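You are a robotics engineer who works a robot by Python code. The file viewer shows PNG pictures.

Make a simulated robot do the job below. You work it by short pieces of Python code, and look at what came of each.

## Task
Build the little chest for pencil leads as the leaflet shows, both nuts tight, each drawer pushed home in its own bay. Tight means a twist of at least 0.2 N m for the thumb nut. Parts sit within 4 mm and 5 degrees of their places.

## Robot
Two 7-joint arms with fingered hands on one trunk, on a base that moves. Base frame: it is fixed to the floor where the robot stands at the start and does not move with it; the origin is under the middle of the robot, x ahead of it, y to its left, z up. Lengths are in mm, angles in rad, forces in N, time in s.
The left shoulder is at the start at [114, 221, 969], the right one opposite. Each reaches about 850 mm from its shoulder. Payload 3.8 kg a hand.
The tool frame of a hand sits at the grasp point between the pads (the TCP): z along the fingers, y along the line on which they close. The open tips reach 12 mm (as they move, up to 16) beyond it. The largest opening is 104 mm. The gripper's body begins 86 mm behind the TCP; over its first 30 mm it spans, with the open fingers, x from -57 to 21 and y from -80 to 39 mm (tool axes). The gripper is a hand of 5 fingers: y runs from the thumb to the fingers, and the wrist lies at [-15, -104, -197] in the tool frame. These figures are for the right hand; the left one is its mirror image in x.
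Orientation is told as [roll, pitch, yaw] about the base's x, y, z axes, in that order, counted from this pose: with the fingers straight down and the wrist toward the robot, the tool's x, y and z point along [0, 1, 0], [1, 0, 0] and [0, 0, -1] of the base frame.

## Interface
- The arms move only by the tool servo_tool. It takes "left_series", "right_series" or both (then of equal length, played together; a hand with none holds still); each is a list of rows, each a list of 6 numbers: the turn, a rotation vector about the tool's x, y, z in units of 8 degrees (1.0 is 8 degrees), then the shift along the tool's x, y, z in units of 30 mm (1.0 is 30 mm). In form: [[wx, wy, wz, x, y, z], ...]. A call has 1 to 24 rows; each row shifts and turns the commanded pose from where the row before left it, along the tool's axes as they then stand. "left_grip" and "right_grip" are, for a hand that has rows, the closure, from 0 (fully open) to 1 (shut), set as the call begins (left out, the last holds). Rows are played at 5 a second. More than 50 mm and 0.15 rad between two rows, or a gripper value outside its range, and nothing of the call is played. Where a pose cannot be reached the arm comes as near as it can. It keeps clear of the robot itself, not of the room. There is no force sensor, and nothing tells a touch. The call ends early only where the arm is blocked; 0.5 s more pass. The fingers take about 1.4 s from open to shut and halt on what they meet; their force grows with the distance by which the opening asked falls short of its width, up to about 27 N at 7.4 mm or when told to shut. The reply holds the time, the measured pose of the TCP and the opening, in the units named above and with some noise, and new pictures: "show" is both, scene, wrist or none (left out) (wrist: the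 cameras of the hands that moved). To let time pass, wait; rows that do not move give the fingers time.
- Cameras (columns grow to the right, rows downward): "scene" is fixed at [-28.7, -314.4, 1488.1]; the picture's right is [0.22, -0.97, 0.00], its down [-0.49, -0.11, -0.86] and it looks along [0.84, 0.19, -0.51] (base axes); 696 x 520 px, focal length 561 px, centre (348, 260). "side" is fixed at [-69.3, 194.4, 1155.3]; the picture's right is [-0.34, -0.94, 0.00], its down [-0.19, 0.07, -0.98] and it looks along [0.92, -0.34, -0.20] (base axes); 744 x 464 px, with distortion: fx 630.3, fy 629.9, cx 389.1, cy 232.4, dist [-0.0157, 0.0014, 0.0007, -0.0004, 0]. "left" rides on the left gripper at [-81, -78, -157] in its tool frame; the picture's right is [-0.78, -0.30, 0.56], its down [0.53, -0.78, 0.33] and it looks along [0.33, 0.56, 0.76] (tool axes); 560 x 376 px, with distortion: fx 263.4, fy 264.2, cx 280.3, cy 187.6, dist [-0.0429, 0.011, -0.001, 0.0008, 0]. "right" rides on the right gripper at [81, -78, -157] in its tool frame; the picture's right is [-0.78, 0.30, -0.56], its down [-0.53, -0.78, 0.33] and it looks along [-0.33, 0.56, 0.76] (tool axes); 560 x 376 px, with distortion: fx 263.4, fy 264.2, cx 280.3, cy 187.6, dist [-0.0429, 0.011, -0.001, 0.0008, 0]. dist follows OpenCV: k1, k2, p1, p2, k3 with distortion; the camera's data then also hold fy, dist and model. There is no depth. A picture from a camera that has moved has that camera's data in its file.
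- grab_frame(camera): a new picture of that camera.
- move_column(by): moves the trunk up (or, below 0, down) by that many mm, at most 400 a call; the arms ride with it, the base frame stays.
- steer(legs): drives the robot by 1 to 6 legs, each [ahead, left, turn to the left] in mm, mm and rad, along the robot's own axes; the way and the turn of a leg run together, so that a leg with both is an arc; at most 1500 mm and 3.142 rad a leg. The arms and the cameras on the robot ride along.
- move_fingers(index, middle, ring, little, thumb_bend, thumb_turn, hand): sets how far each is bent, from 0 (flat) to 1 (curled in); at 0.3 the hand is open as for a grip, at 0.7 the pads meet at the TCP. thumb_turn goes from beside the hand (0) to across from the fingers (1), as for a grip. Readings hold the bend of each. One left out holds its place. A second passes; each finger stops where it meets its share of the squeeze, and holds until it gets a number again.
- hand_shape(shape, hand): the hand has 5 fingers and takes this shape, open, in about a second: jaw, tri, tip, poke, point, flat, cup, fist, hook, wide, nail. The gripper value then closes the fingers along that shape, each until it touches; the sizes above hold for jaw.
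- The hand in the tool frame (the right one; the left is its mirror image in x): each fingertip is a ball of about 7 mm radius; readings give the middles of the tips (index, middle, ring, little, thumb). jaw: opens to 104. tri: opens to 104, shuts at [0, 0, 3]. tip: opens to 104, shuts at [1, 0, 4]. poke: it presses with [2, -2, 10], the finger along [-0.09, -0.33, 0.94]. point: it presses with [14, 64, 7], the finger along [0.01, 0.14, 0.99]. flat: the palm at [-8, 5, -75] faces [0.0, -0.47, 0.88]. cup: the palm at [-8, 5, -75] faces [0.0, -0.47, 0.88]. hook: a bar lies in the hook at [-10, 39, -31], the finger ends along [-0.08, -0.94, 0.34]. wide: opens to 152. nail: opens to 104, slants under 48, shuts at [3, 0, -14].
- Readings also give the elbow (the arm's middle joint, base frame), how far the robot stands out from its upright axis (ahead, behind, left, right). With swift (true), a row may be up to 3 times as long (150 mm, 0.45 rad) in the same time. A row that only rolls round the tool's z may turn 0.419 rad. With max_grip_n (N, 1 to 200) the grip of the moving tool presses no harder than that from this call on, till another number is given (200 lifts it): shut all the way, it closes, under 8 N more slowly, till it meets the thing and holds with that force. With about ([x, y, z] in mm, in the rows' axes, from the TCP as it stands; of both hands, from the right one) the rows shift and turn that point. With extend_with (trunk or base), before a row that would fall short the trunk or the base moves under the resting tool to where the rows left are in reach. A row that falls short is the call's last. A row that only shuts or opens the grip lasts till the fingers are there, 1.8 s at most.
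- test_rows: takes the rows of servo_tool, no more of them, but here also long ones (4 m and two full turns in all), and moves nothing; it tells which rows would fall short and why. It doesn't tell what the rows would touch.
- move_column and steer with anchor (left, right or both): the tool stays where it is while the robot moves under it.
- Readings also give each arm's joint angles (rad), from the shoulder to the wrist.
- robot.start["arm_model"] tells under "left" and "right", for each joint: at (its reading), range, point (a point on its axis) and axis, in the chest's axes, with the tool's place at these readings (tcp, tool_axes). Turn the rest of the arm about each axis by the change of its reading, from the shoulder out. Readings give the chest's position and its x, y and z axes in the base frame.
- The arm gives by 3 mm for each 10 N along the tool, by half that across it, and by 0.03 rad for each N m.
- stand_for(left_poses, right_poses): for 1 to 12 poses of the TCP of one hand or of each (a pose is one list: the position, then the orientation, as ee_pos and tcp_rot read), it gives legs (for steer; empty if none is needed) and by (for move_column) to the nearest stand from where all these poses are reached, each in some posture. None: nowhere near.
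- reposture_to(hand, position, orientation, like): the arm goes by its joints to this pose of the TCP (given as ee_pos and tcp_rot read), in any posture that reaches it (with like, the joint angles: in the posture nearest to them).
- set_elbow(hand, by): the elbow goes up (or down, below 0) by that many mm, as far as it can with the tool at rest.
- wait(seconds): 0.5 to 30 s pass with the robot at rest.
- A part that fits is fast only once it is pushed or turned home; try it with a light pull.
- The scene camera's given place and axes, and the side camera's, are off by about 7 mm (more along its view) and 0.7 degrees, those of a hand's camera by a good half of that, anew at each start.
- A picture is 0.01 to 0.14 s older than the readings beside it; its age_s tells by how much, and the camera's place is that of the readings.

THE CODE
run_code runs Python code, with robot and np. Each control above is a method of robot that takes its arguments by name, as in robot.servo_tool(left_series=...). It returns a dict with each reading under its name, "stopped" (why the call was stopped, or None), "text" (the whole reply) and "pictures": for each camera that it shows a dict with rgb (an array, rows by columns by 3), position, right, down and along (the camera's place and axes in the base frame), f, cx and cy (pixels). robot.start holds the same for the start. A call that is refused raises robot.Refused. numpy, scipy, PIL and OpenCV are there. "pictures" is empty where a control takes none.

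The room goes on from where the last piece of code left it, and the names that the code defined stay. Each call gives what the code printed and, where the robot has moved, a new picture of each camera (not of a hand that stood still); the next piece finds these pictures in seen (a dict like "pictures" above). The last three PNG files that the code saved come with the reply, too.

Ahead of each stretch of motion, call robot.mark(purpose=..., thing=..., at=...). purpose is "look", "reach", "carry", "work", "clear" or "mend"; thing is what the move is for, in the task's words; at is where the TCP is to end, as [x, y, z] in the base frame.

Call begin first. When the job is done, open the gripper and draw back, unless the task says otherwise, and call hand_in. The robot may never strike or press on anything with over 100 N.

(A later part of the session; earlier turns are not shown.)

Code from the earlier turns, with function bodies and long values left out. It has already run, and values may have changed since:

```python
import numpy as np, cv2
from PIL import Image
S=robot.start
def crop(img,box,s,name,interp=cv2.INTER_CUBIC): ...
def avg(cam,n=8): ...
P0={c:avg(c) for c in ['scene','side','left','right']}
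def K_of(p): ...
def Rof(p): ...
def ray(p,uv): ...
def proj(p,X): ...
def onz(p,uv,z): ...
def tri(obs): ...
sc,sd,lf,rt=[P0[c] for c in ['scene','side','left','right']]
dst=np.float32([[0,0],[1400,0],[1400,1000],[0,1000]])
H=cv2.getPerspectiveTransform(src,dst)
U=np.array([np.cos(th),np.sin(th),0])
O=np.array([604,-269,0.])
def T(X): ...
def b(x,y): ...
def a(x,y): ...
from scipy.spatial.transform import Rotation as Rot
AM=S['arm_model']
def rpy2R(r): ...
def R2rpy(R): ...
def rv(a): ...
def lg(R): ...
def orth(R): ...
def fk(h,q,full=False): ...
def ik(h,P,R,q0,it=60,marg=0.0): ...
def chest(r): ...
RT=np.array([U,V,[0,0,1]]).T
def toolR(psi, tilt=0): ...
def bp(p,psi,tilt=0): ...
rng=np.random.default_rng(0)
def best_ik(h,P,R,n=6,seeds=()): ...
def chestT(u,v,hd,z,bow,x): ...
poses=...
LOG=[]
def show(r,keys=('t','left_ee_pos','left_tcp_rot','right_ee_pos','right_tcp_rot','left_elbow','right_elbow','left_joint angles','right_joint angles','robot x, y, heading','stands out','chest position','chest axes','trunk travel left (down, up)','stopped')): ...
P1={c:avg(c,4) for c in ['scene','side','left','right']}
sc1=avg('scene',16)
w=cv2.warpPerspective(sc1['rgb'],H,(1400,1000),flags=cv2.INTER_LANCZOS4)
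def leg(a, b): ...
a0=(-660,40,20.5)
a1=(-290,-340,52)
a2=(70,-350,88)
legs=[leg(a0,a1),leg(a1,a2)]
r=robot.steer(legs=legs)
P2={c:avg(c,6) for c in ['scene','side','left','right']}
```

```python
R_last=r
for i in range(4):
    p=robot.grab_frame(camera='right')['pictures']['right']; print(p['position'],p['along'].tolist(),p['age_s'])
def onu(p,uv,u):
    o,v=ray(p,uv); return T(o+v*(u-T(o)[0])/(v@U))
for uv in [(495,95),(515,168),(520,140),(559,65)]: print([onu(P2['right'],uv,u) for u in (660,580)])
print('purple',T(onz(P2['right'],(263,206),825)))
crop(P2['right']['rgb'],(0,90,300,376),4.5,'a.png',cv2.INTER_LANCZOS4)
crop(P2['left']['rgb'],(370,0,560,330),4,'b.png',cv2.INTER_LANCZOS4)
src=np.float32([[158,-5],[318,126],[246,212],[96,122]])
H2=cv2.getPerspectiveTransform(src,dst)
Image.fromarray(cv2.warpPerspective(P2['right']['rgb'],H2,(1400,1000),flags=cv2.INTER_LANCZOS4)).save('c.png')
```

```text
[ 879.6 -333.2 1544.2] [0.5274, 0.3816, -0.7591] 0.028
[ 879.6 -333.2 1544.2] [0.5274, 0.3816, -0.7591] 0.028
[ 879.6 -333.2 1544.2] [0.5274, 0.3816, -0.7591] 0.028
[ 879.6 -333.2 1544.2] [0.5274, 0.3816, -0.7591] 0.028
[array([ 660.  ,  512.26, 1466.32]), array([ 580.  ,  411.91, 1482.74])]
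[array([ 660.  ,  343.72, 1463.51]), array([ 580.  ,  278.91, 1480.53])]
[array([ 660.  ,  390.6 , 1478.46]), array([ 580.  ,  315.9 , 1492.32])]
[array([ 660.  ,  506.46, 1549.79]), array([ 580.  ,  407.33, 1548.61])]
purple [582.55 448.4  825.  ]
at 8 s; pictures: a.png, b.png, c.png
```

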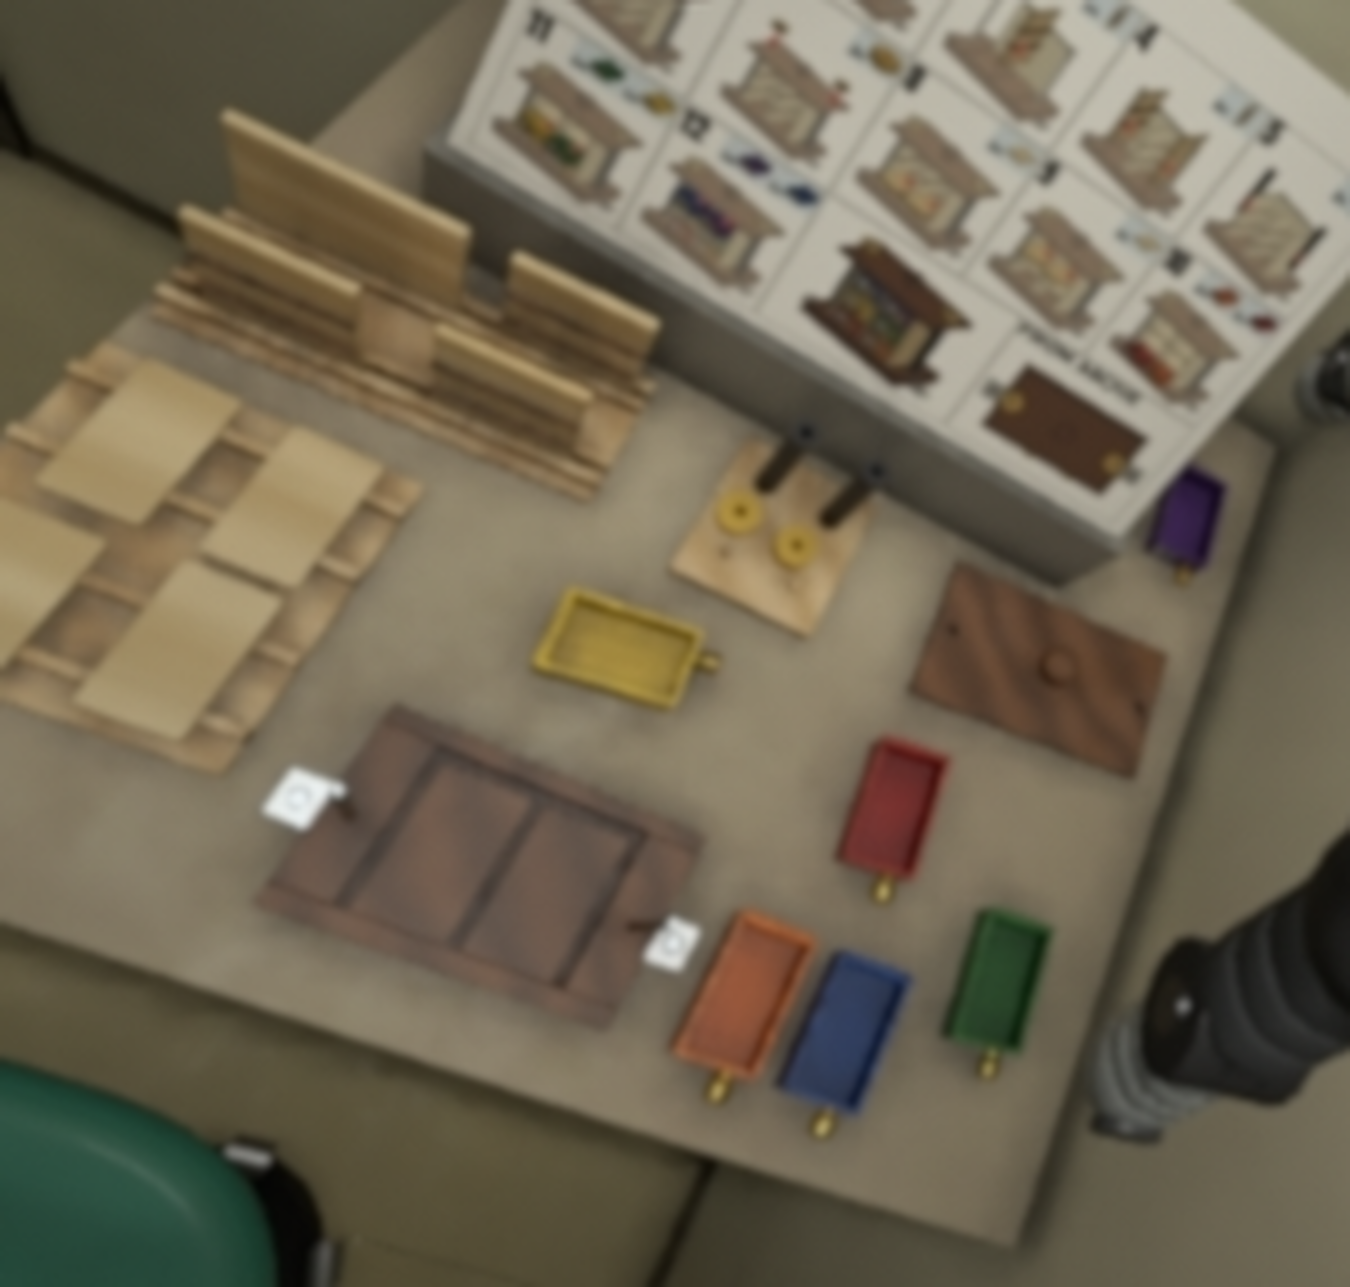

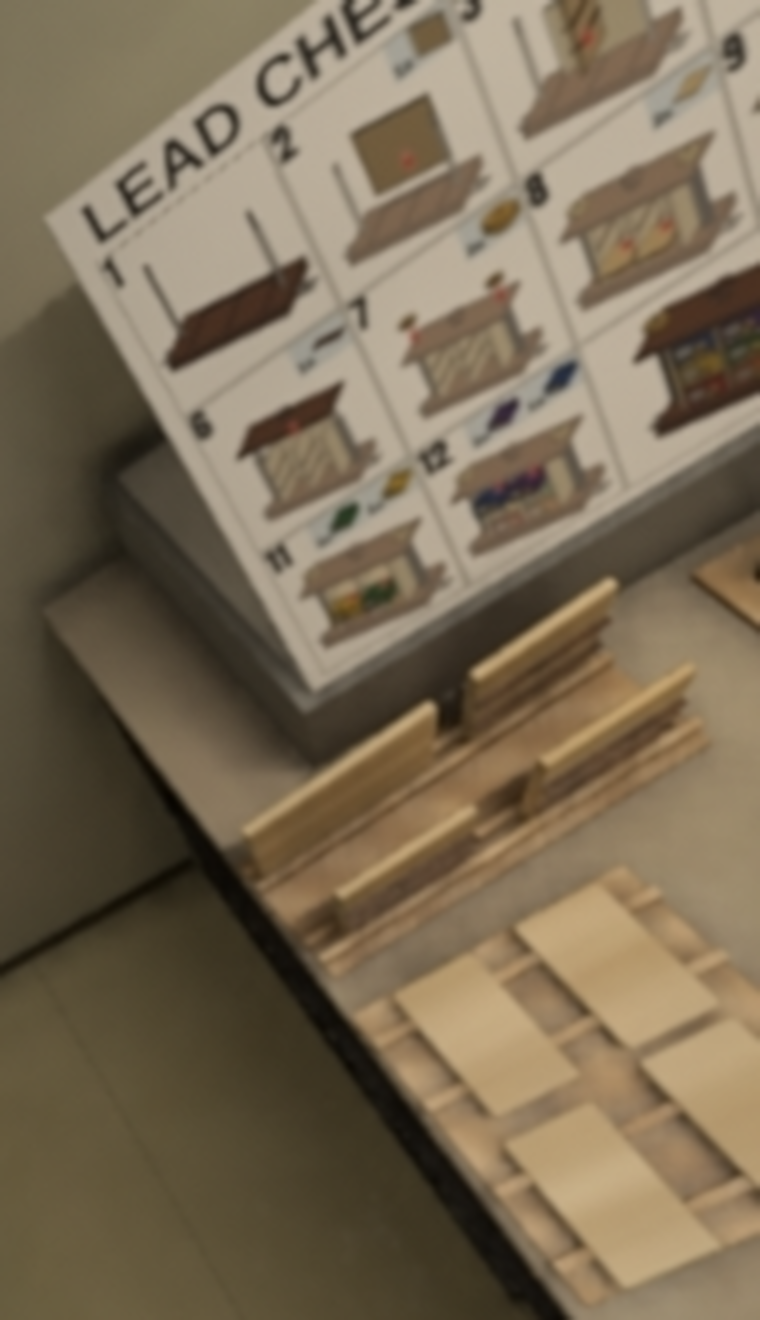

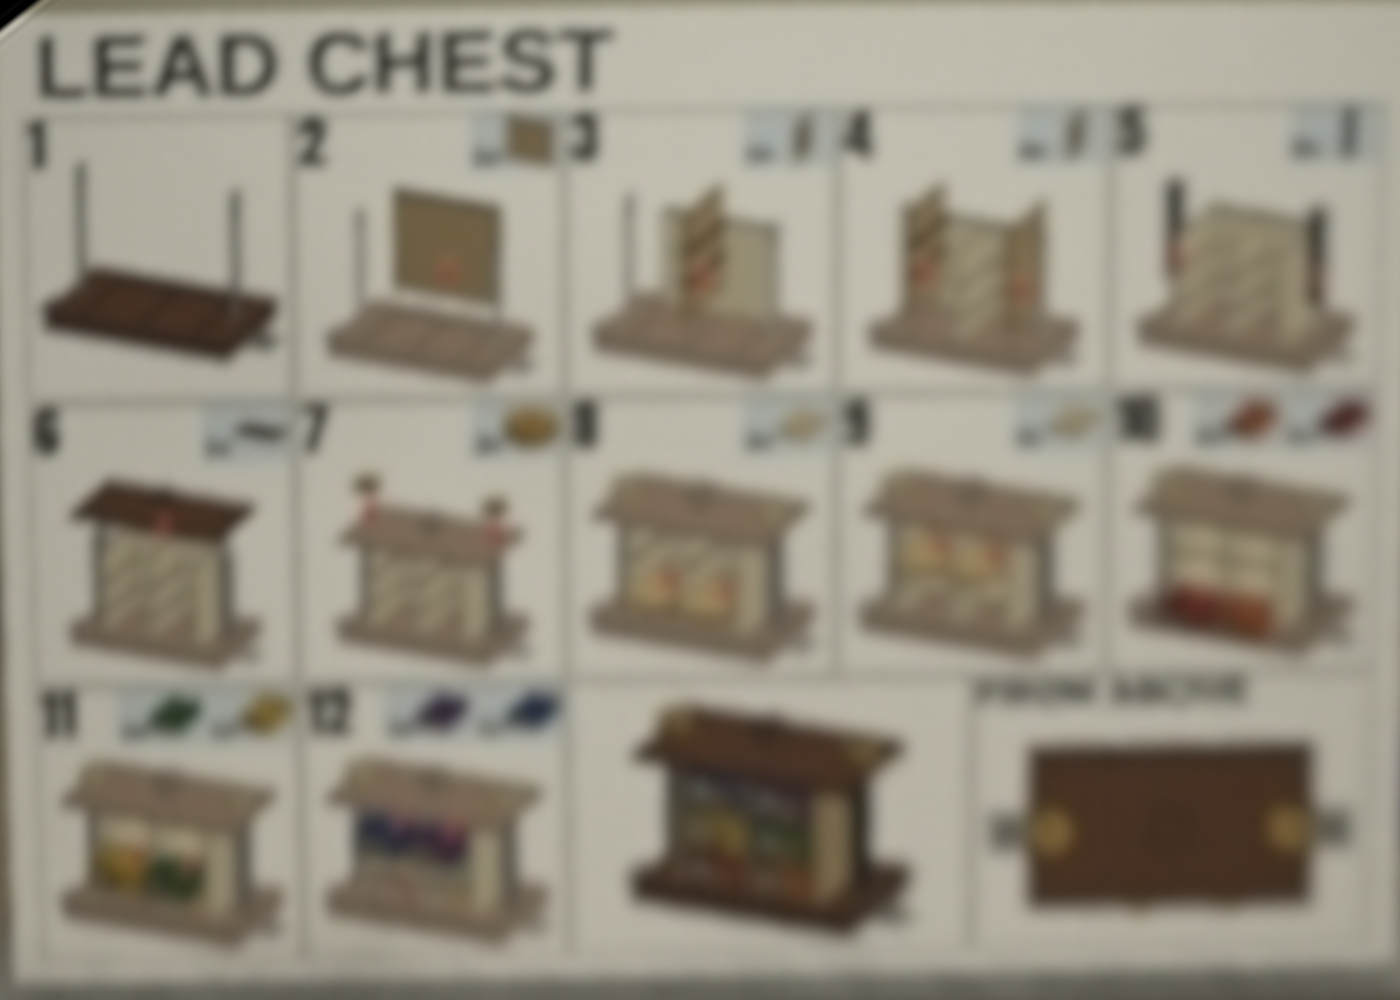

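```python
from scipy.spatial.transform import Slerp
# --- everything below in table axes (u,v,z)
def toT(P,R): return RT.T@(np.array(P,float)-O),RT.T@R
def toB(p): return [round(float(x),1) for x in O+RT@np.array(p,float)]
def pose(r,h): return toT(r[h+'_ee_pos'],rpy2R(r[h+'_tcp_rot']))
def chT(r): return toT(*chest(r))
def camT(p):
    q=dict(p); q['position']=RT.T@(np.array(p['position'],float)-O)
    for k in ('right','down','along'): q[k]=RT.T@np.array(p[k],float)
    return q
CAMP={'right':np.array([81,-78,-157.]),'left':np.array([-81,-78,-157.])}
CAMR={}
for h in CAMP:
    ps=[];Rs=[]
    for r_,P_ in [(S,S['pictures']),(R_last,P2)]:
        Rh=rpy2R(r_[h+'_tcp_rot']); p=P_[h]
        ps.append(Rh.T@(p['position']-np.array(r_[h+'_ee_pos']))); Rs.append(Rof(p)@Rh)
    print(h,ps,Rs[0].round(4).tolist(),Rs[1].round(4).tolist())
    CAMP[h]=np.mean(ps,0); CAMR[h]=orth(np.mean(Rs,0))
c0,Rc=chT(R_last); print(c0,Rc)
def chk(h,p,R,n=6):
    c0,Rc=chT(R_last)
    mg,q=best_ik(h,Rc.T@(np.array(p)-c0),Rc.T@R,n,[np.array(R_last[h+'_joint angles'])])
    return None if q is None else (round(float(mg),2),q,c0+Rc@fk(h,q,True)[2][3])
for h,p,psi,t in poses: print(h,p,psi,t,chk(h,p,toolR(psi,t)))
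```

```text
right [array([  80.57,  -76.67, -157.33]), array([  81.04,  -77.41, -158.84])] [[-0.7762, 0.298, -0.5556], [-0.5349, -0.7777, 0.3302], [-0.3337, 0.5535, 0.7631]] [[-0.7773, 0.2955, -0.5554], [-0.5332, -0.7779, 0.3325], [-0.3338, 0.5546, 0.7622]]
left [array([ -82.56,  -77.06, -155.44]), array([ -81.12,  -78.18, -156.4 ])] [[-0.7744, -0.2967, 0.5589], [0.5361, -0.7767, 0.3305], [0.336, 0.5555, 0.7606]] [[-0.7772, -0.2961, 0.5553], [0.5349, -0.7756, 0.3351], [0.3315, 0.5575, 0.7612]]
[  64.58 -353.47 1204.1 ] [[ 0.04 -1.    0.  ]
 [ 1.    0.04  0.09]
 [-0.09 -0.    1.  ]]
left (65, 333, 905) 90 0 (0.57, array([ 1.37,  0.17, -1.36,  0.94,  0.75, -1.1 ,  0.92]), array([-163.03,  -21.65, 1124.11]))
left (65, 333, 1000) 90 0 (0.6, array([ 1.52,  0.19, -1.32,  1.01,  0.85, -1.25,  0.88]), array([-170.91,  -13.8 , 1167.  ]))
left (291, 122, 1060) 90 0 (0.15, array([ 1.61, -0.25, -1.35,  1.23,  0.8 , -1.69,  1.4 ]), array([ -43.33,  -33.45, 1195.12]))
left (291, 122, 915) 90 0 (0.17, array([ 1.32, -0.24, -1.49,  1.2 ,  0.57, -1.53,  1.46]), array([ -47.  ,  -46.45, 1112.48]))
left (172, 340, 905) 90 0 None
left (291, 70, 915) 0 0 (0.44, array([ 1.46,  0.04, -1.6 ,  1.33,  1.57, -0.87, -0.31]), array([-124.5 ,  -18.77, 1142.66]))
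left (240, 70, 915) 180 0 None
right (65, 333, 905) 90 0 (0.41, array([ 1.49,  0.01, -1.6 ,  0.76, -2.17,  0.98, -2.23]), array([ 272.31,  -34.22, 1151.26]))
right (172, 340, 905) 90 0 (0.69, array([ 1.58,  0.29, -1.76,  0.97, -2.  ,  0.87, -2.27]), array([ 354.82,  -38.94, 1172.41]))
right (291, 70, 915) 0 0 (0.25, array([ 1.89,  0.65, -2.09,  1.94, -1.76,  1.76, -0.36]), array([ 454.17,  -85.44, 1243.09]))
right (291, 70, 1060) 0 0 (0.17, array([ 2.33,  0.64, -2.15,  1.96, -1.43,  1.83, -0.51]), array([ 449.1 , -124.09, 1343.63]))
right (240, 70, 915) 180 0 None
right (307, 335, 900) 90 0 (0.43, array([ 1.39,  0.58, -1.42,  1.07, -2.1 ,  0.89, -2.57]), array([ 433.34,  -76.74, 1137.34]))
right (530, 310, 835) 70 0 (0.35, array([ 1.29,  0.73, -1.43,  0.75, -1.98,  0.71, -2.65]), array([ 470.13, -107.94, 1121.41]))
right (220, 89, 1050) 90 0 (0.24, array([ 2.2 ,  0.99, -1.98,  2.28, -1.94,  1.21, -1.82]), array([ 522.9 , -170.51, 1286.3 ]))
right (220, 89, 940) 0 0 (0.23, array([ 2.17,  0.25, -2.34,  1.78, -1.36,  1.52, -0.34]), array([ 347.99,  -64.15, 1325.22]))
right (220, 89, 940) 180 0 None
right (291, 30, 850) 0 30 (0.22, array([ 1.76,  0.63, -2.34,  2.25, -2.34,  1.71,  0.37]), array([ 452.79,  -80.9 , 1207.07]))
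right (590, 100, 820) 0 20 (0.31, array([ 1.28,  1.36, -1.73,  1.75, -2.56,  1.18, -0.69]), array([ 570.01, -254.3 , 1164.34]))
right (45, 160, 825) 0 20 (0.15, array([ 1.28, -0.14, -1.7 ,  1.06, -2.37,  1.85, -0.24]), array([ 227.86,  -57.15, 1091.99]))
right (570, 480, 820) 0 0 None
at 8 s; pictures: none, as the robot has not moved
```

```python
sd1=avg('side',16)
def gam(im,g=.75): return np.clip((im/255.)**g*255,0,255).astype(np.uint8)
crop(gam(sc1['rgb']),(240,245,350,370),10,'a.png',cv2.INTER_LANCZOS4)
crop(gam(sd1['rgb']),(282,230,360,368),9,'b.png',cv2.INTER_LANCZOS4)
crop(gam(P0['left']['rgb']),(380,25,480,170),8,'c.png',cv2.INTER_LANCZOS4)
```

```text
at 8 s; pictures: a.png, b.png, c.png
```

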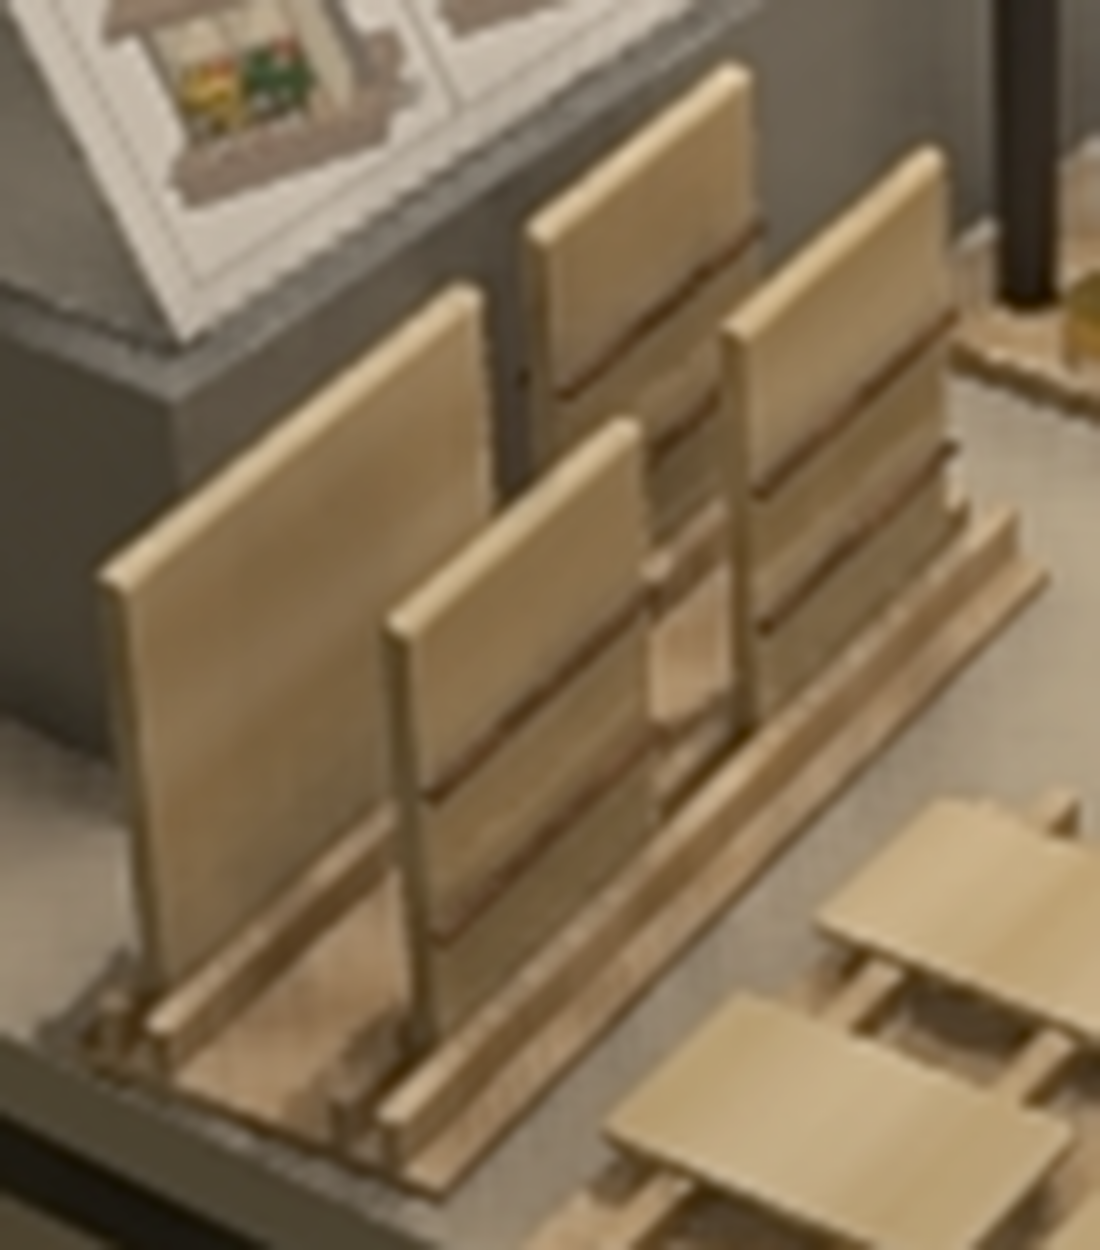

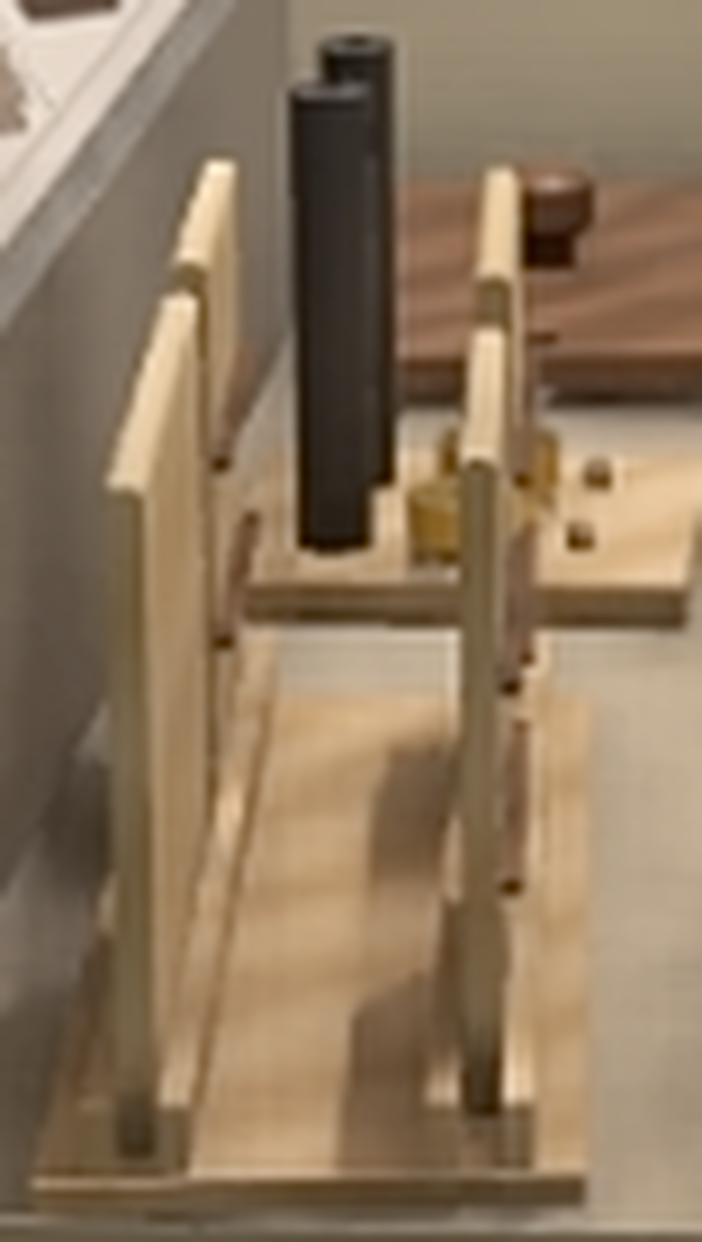

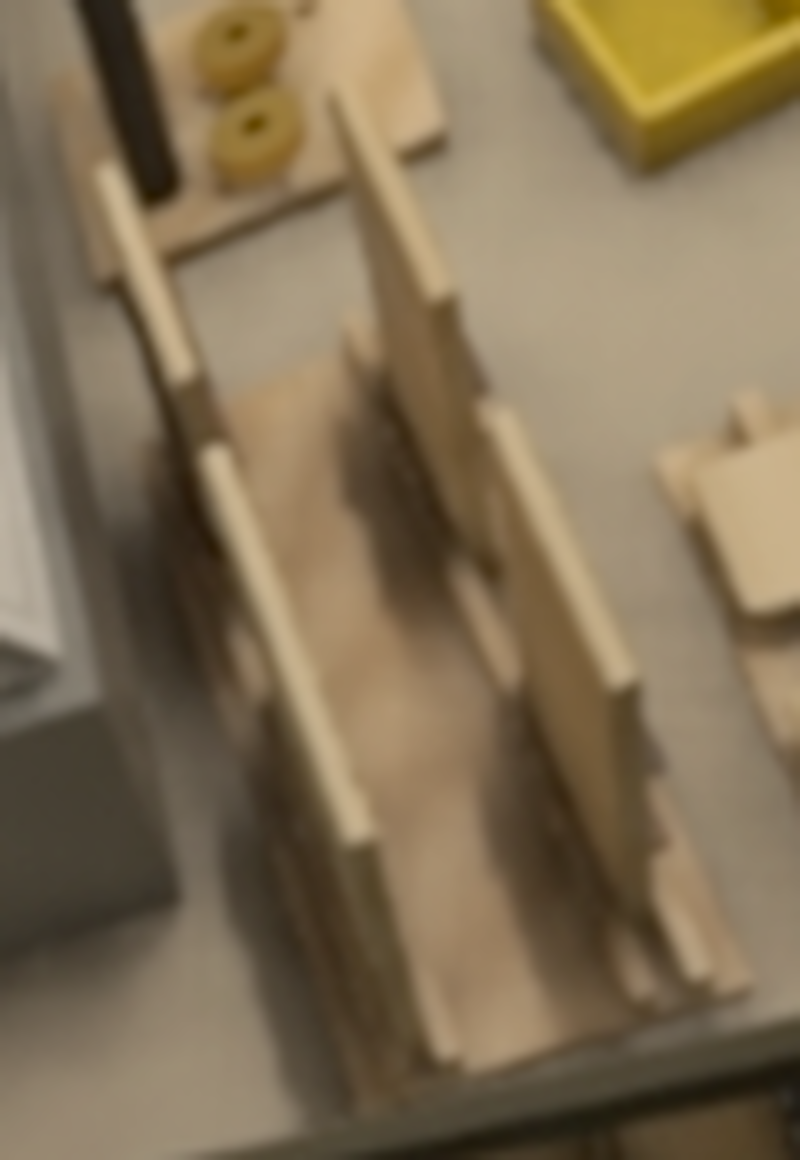

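```python
def swivel_scan(h,p,R,r=None,step=10):
    # all postures (both wrist branches) for a pose, by elbow swivel
    r=r or R_last; c0,Rc=chT(r); P=Rc.T@(np.array(p,float)-c0); Rr=Rc.T@R; m=AM[h]; out=[]
    for i in range(40):
        q,e=ik(h,P,Rr,rng.uniform(m['lo'],m['hi']),it=50,marg=.03)
        if e<1e-3: out.append((round(float(min(np.r_[q-m['lo'],m['hi']-q])),2),q,c0+Rc@fk(h,q,True)[2][3]))
    out.sort(key=lambda t:-t[0]); return out
for h,p,psi,t in [('left',(240,70,915),180,-20),('left',(240,65,912),180,-35),('left',(240,62,910),180,-50),('right',(240,100,915),180,0),('right',(240,100,960),135,0)]:
    print(h,p,psi,t)
    for o in swivel_scan(h,p,toolR(psi,t))[:7]: print('   ',o)
```

```text
left (240, 70, 915) 180 -20
left (240, 65, 912) 180 -35
left (240, 62, 910) 180 -50
right (240, 100, 915) 180 0
    (0.8, array([ 1.17,  0.98, -1.21,  1.72, -1.3 ,  1.19,  2.11]), array([ 520.53, -162.89, 1123.76]))
    (0.8, array([ 1.31,  1.  , -1.39,  1.72,  1.93, -1.12, -1.05]), array([ 523.94, -159.14, 1144.88]))
    (0.8, array([ 1.18,  0.98, -1.22,  1.72,  1.85, -1.18, -1.03]), array([ 520.88, -162.77, 1125.08]))
    (0.56, array([ 0.79,  0.81, -0.69,  1.72,  1.58, -1.45, -0.99]), array([ 491.19, -173.65, 1052.28]))
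    (0.54, array([ 0.77,  0.78, -0.65,  1.72,  1.55, -1.47, -0.99]), array([ 487.04, -174.36, 1046.07]))
    (0.37, array([ 1.94,  0.91, -2.2 ,  1.72,  2.38, -0.84, -1.27]), array([ 511.43, -138.04, 1240.79]))
    (0.26, array([ 0.59,  0.51, -0.31,  1.72,  1.28, -1.74, -1.03]), array([ 428.77, -178.38,  988.68]))
right (240, 100, 960) 135 0
    (0.43, array([ 1.13,  1.15, -1.12,  2.09,  1.34, -0.99,  0.06]), array([ 548.44, -204.11, 1140.51]))
    (0.43, array([ 1.96,  1.15, -2.04,  2.09,  1.51, -0.7 ,  0.12]), array([ 548.44, -193.02, 1231.35]))
    (0.43, array([ 1.61,  1.19, -1.65,  2.09,  1.43, -0.83,  0.1 ]), array([ 552.54, -198.22, 1192.22]))
    (0.43, array([ 0.73,  1.  , -0.65,  2.09,  1.21, -1.2 , -0.01]), array([ 527.45, -209.73, 1076.56]))
    (0.37, array([-0.73,  2.2 ,  0.56,  2.09,  1.72, -0.42,  0.1 ]), array([ 519.61, -180.57, 1309.32]))
    (0.37, array([-0.74,  2.19,  0.57,  2.09,  1.72, -0.43,  0.1 ]), array([ 520.61, -180.89, 1307.57]))
    (0.29, array([ 0.42,  0.37, -0.11,  2.09,  0.81, -1.72, -0.33]), array([ 395.2 , -211.14,  952.27]))
at 8 s; pictures: none, as the robot has not moved
```

```python
ZT=808.
CMD={h:pose(R_last,h) for h in ('left','right')}
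def seg_spheres(a,b,r,n): return [(np.array(a)+(np.array(b)-np.array(a))*t,r) for t in np.linspace(0,1,n)]
def hand_spheres(h,op=104):
    w=op/2+7
    s=[((-18,-5,-90),42),((-16,-45,-120),45),((-15,-71,-153),48),((-15,-104,-197),68),((88,-88,-170),30),((45,-80,-160),18),((0,-w,2),8),((0,-w*.6-20,-35),13),((0,-42,-75),22)]
    for x in (6,-11,-28): s+=[((x,w,3),8),((x,w*.6+22,-25),10),((x,38,-55),12)]
    s+=[((-43,w,-18),8),((-46,38,-55),12)]
    P=np.array([a for a,_ in s],float); 
    if h=='left': P[:,0]*=-1
    return P,np.array([b for _,b in s],float)
def body(h,p,R,q=None,op=104,r=None):
    P,rad=hand_spheres(h,op); P=np.array(p)+P@R.T
    if q is not None:
        c0,Rc=chT(r or R_last); ps=c0+fk(h,q,True)[2]@Rc.T
        ex=seg_spheres(ps[3],ps[5],45,6)+[(ps[3],72)]+seg_spheres(ps[1],ps[3],55,5)[1:]
        P=np.r_[P,[a for a,_ in ex]]; rad=np.r_[rad,[b for _,b in ex]]
    return P,rad
def dbox(P,lo,hi):
    d=np.maximum(np.array(lo)-P,P-np.array(hi)); return np.linalg.norm(np.maximum(d,0),axis=1)+np.minimum(d.max(1),0)
OBS={'table':((0,0,760),(627,572,ZT)),'stand':((65,368,ZT),(508,570,915)),'rwall':((655,-2000,0),(900,900,3000)),'bwall':((-2000,585,0),(900,900,3000)),'lamp':((570,270,1450),(660,520,1570)),
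 'rack':((8,275,ZT),(218,346,921)),'rodL':((217,85,ZT),(224,92,946)),'rodR':((358,85,ZT),(365,92,946)),'sleeves':((300,328,ZT),(358,342,916))}
def clear(P,rad,skip=()):
    d={k:float((dbox(P,*b)-rad).min()) for k,b in OBS.items() if k not in skip}
    n=np.array([0,-.872,.489]); e=np.array([0,.489,.872]); Q=P-np.array([0,373,915])
    d['leaflet']=float((dbox(np.c_[Q[:,0],Q@e,Q@n],(70,0,-6),(505,297,2))-rad).min())
    return d
def gap(b1,b2): return float((np.linalg.norm(b1[0][:,None]-b2[0][None],axis=2)-b1[1][:,None]-b2[1][None]).min())
def handcam(h,p,R,base=None):
    q=dict(base or P2[h]); Rc=CAMR[h]@R.T
    q.update(position=np.array(p)+R@CAMP[h],right=Rc[0],down=Rc[1],along=Rc[2]); return q
def mkpath(start,wps,vmax=32.,wmax=.125,nmin=2,blend=30.):
    # waypoints (p,R) -> eased list of poses, corners rounded
    pts=[start]+[(np.array(p,float),R) for p,R in wps]
    L=np.array([max(np.linalg.norm(b[0]-a[0]),np.linalg.norm(lg(a[1].T@b[1]))*vmax/wmax,1e-6) for a,b in zip(pts,pts[1:])]); s=np.r_[0,np.cumsum(L)]
    def at(x):
        x=np.clip(x,0,s[-1]); i=min(np.searchsorted(s,x,'right')-1,len(L)-1); t=(x-s[i])/L[i]; a,b=pts[i],pts[i+1]
        return a[0]+(b[0]-a[0])*t,a[1]@rv(lg(a[1].T@b[1])*t)
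    def sm(x):
        w=min(blend,x,s[-1]-x)
        if w<1e-6 or len(L)==1: return at(x)
        ps=[at(x+d) for d in np.linspace(-w,w,9)]
        return np.mean([a for a,_ in ps],0),orth(np.mean([b for _,b in ps],0))
    n=nmin
    while True:
        v=np.minimum(np.minimum(np.arange(1,n+1)/2.2,np.arange(n,0,-1)/3.),1.)
        if s[-1]*v.max()/v.sum()<=vmax: break
        n+=1
    return [sm(x) for x in np.cumsum(v)/v.sum()*s[-1]]
def rows_of(start,path):
    out=[];p,R=start
    for p2,R2 in path:
        out.append([float(x) for x in np.r_[lg(R.T@R2)/np.radians(8),R.T@(p2-p)/30]]); p,R=p2,R2
    return out
def sim(h,path,op=104,skip=(),other=None):
    c0,Rc=chT(R_last); q=np.array(R_last[h+'_joint angles']); w={};m=AM[h];mm=9;emax=0;qs=[]
    for p,R in path:
        q,e=ik(h,Rc.T@(p-c0),Rc.T@R,q); emax=max(emax,e); b=body(h,p,R,q,op); qs.append(q)
        d=clear(*b,skip)
        if other is not None: d['other']=gap(b,other)
        for k in d: w[k]=min(w.get(k,1e9),round(d[k]))
    return {k:v for k,v in w.items() if v<70},round(emax,3),q
def curbody(h,op=104): return body(h,*CMD[h],np.array(R_last[h+'_joint angles']),op)
def upd(r):
    global R_last
    R_last=r; LOG.append({k:v for k,v in r.items() if k not in('pictures','text')})
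def rep(h,r=None):
    r=r or R_last; p,R=pose(r,h)
    print(h,'t',r['t'],'pos',p,'err',p-CMD[h][0],'rot err deg',np.degrees(lg(R@CMD[h][1].T)),'w',r[h+'_gripper_width'],'q',r[h+'_joint angles'],'elbow',T(r[h+'_elbow']),'chest',chT(r)[0],'STOP' if r['stopped'] else '',r['stopped'] or '')
def play(paths,grips={},test=False,**kw):
    n=max(len(p) for p in paths.values())
    paths={h:p+[p[-1]]*(n-len(p)) for h,p in paths.items()}
    k=int(np.ceil(n/24)); cuts=np.linspace(0,n,k+1).round().astype(int)
    if test:
        t=robot.test_rows(**{h+'_series':rows_of(CMD[h],[p[i] for i in np.unique(np.linspace(0,n-1,min(n,24)).round().astype(int))]) for h,p in paths.items()}); print(t['text']); return t
    for a,b in zip(cuts,cuts[1:]):
        args={h+'_series':rows_of(CMD[h],p[a:b]) for h,p in paths.items()}
        if a==0: args.update({h+'_grip':g for h,g in grips.items()})
        r=robot.servo_tool(**args,**kw); upd(r)
        for h,p in paths.items(): CMD[h]=p[b-1]
        if r['stopped']: print(r['text']); break
    for h in paths: rep(h)
    return r
def go(h,wps,grip=None,vmax=32.,wmax=.125,nmin=2,blend=30.,test=False,**kw):
    return play({h:mkpath(CMD[h],wps,vmax,wmax,nmin,blend)},{} if grip is None else {h:grip},test,**kw)
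# free part of each hand picture
FREE={}
mk=np.full((376,560),255,np.uint8); cv2.fillPoly(mk,[np.array([(282,165),(330,140),(375,138),(450,175),(560,250),(560,376),(400,376),(385,305),(300,325),(235,355),(232,315),(300,262),(320,215)])],0)
mk[[0,-1]]=0; mk[:,[0,-1]]=0
FREE['right']=cv2.distanceTransform(mk,cv2.DIST_L2,5); FREE['left']=FREE['right'][:,::-1]
def find_obs(h,targets,want,others=(),n=400,psis=(0,130),seed=1,minfree=12,mincl=30,tol=40):
    g=np.random.default_rng(seed); c0,Rc=chT(R_last); q0=np.array(R_last[h+'_joint angles']); m=AM[h]; res=[]
    tries=0
    while len(res)<n and tries<60000:
        tries+=1
        R=toolR(g.uniform(*psis),g.uniform(-70,70))@rv([np.radians(g.uniform(-30,70)),0,0]); cpos=np.array(want)+g.uniform(-tol,tol,3); p=cpos-R@CAMP[h]
        Xc=(np.array(targets)-cpos)@(CAMR[h]@R.T).T
        if (Xc[:,2]<50).any(): continue
        uv=Xc[:,:2]/Xc[:,2:]*255+[280,188]
        if (uv<0).any() or (uv[:,0]>559).any() or (uv[:,1]>375).any(): continue
        fr=FREE[h][uv[:,1].astype(int),uv[:,0].astype(int)].min()
        if fr<minfree: continue
        if min(clear(*body(h,p,R)).values())<mincl: continue
        q,e=ik(h,Rc.T@(p-c0),Rc.T@R,q0,marg=.2)
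        if e>1e-3: continue
        b=body(h,p,R,q); cl=min(list(clear(*b).values())+[gap(b,o) for o in others])
        if cl<mincl: continue
        res.append((np.linalg.norm(cpos-want)/60+np.linalg.norm(lg(R@CMD[h][1].T))-min(fr,30)/60-min(cl,70)/70,p,R,q,cl,fr,cpos))
    res.sort(key=lambda t:t[0]); return res
lb=[body('left',(291,122,z),toolR(90)) for z in (915,1000,1060)]
tg=[(208,38,822),(374,38,822),(374,138,822),(208,138,822),(345,122,930),(237,122,930)]
res=find_obs('right',tg,np.array([400,-120,960.]),lb,n=40)
for o in res[:4]: print(o[1],np.degrees(Rot.from_matrix(toolR(90).T@o[2]).as_rotvec()),o[3],o[4:])
```

```text
[426.61   2.62 874.59] [-25.72  -4.07 -22.76] [ 1.78  2.06 -2.35  2.27 -2.58  0.05 -2.8 ] (32.497407465264246, np.float32(12.0), array([ 385.29, -158.84,  972.98]))
at 8 s; pictures: none, as the robot has not moved
```

```python
import time
KF=[]
def still(n=3):
    rs=[R_last]
    for i in range(n): r=robot.wait(seconds=.5); upd(r); rs.append(r)
    rs=rs[1:] if n>1 else rs
    return {h:(np.mean([pose(r,h)[0] for r in rs],0),orth(np.mean([pose(r,h)[1] for r in rs],0))) for h in ('left','right')}
def snap(name,cams=('left','right','side','scene'),n=3,k=4):
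    ps=still(n); d={'name':name,'pose':ps,'cmd':dict(CMD),'tips':{h:np.array(R_last[h+'_fingertips']) for h in ps},'r':LOG[-1]}
    for c in cams: d[c]=camT(avg(c,k))
    KF.append(d); return d
k0=snap('stand')
for h in CMD: CMD[h]=k0['pose'][h]; print(h,CMD[h][0])
tgt=(np.array([66,325,1010.]),toolR(93.5))
path=mkpath(CMD['left'],[tgt]); print(sim('left',path,40),len(path))
t=play({'left':path},test=True)
robot.mark(purpose='reach',thing='back panel',at=toB((66,333,907)))
r=play({'left':path},{'left':.74})
k1=snap('above back'); print(k1['pose']['left'][0]-CMD['left'][0],np.degrees(lg(k1['pose']['left'][1]@CMD['left'][1].T)),k1['tips']['left'],R_last['left_bend'])
```

```text
left [-112.5   224.27 1373.17]
right [ 368.84  111.04 1386.37]
({'leaflet': 53}, np.float64(0.0), array([ 1.36,  0.14, -1.  ,  1.06,  0.56, -1.42,  0.83])) 15
every row is in reach
left fingertips at the last pose, as now bent (base frame): [[802.0, 66.0, 1007.0], [786.0, 72.0, 1006.0], [770.0, 78.0, 1010.0], [755.0, 80.0, 1029.0], [762.0, -44.0, 1008.0]]
left t 13.3 pos [  66.48  325.6  1011.1 ] err [0.48 0.6  1.1 ] rot err deg [ 0.22  0.13 -0.  ] w 28.0 q [1.421, 0.166, -1.108, 1.066, 0.649, -1.391, 0.88] elbow [-163.03  -15.69 1140.9 ] chest [  67.34 -351.15 1202.4 ]  
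[0.41 0.79 0.87] [ 0.23  0.05 -0.01] [[ -5.7  20.    4.2]
 [ 10.5  21.    2.9]
 [ 26.6  20.6   0.1]
 [ 43.6  22.9 -11. ]
 [  0.3 -20.9   3. ]] [0.6, 0.6, 0.6, 0.6, 0.59, 1.0]
at 15 s; pictures: scene, right, left, side
```

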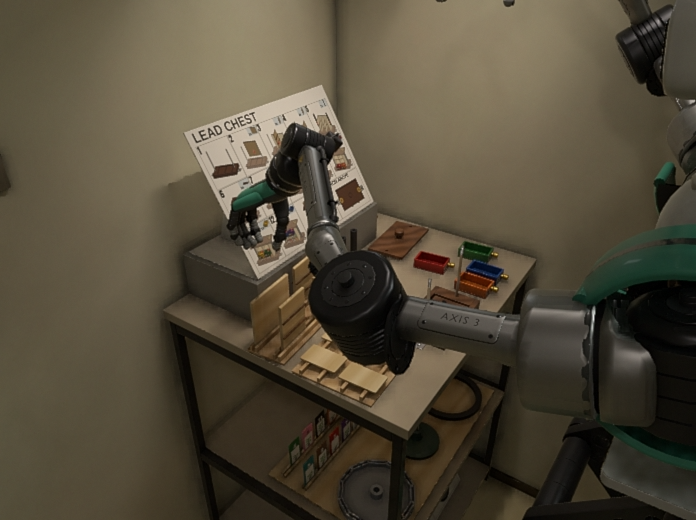

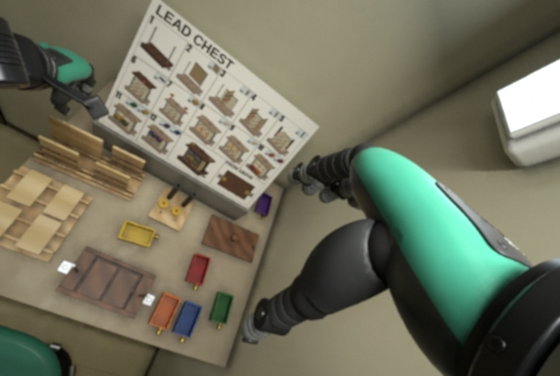

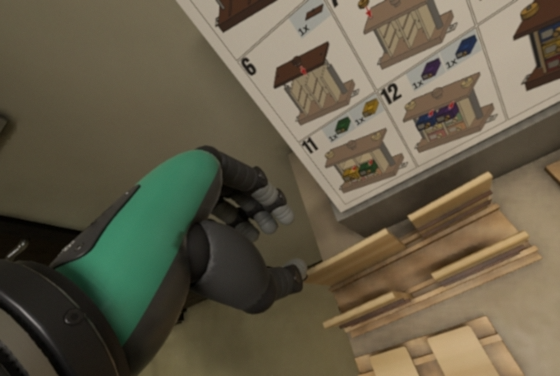

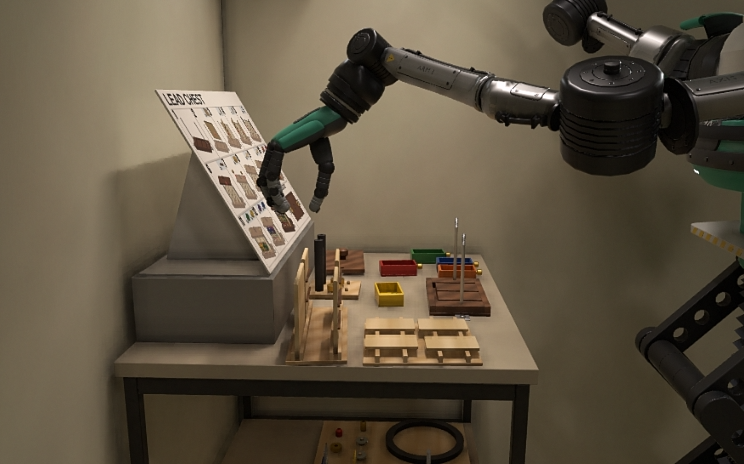

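```python
def view(p,box,s,name,pts=(),segs=(),g=.8,grid=0):
    x0,y0,x1,y1=box
    im=cv2.resize(gam(p['rgb'][y0:y1,x0:x1],g),None,fx=s,fy=s,interpolation=cv2.INTER_CUBIC).copy()
    f=lambda uv:(np.array(uv)-[x0,y0]+.5)*s-.5
    if grid:
        for x in range(-(-x0//grid)*grid,x1,grid):
            X=int(f((x,0))[0]); cv2.line(im,(X,0),(X,10),(255,255,0),1); cv2.putText(im,str(x),(X-12,24),0,.45,(255,255,0),1)
        for y in range(-(-y0//grid)*grid,y1,grid):
            Y=int(f((0,y))[1]); cv2.line(im,(0,Y),(10,Y),(255,255,0),1); cv2.putText(im,str(y),(12,Y+4),0,.45,(255,255,0),1)
    for X in pts:
        rad=0
        if len(X)==4: rad=X[3]*p['f']/((np.array(X[:3])-p['position'])@p['along'])*s
        c=f(proj(p,X[:3])[0]); c=tuple(int(round(v*16)) for v in c)
        cv2.circle(im,c,2*16,(255,0,0),-1,cv2.LINE_AA,4)
        if rad: cv2.circle(im,c,int(rad*16),(0,255,255),1,cv2.LINE_AA,4)
    for sg in segs:
        col=sg[2] if len(sg)>2 else (0,255,255)
        X=np.linspace(sg[0],sg[1],8)
        if ((X-p['position'])@p['along']).min()<20: continue
        cv2.polylines(im,[np.round(f(proj(p,X))*16).astype(np.int32)],False,col,1,cv2.LINE_AA,4)
    if name: Image.fromarray(im).save(name)
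    return im
def tipsW(k,h): p,R=k['pose'][h]; return p+k['tips'][h]@R.T
tp=[np.r_[t,7] for t in tipsW(k1,'left')]
view(k1['side'],(240,90,400,290),5,'a.png',tp,grid=20)
lc=handcam('left',*k1['pose']['left'],k1['left'])
view(lc,(200,140,560,376),4,'b.png',tp,grid=20)
view(k1['scene'],(210,160,350,300),7,'c.png',tp,grid=20)
```

```text
at 15 s; pictures: a.png, b.png, c.png
```

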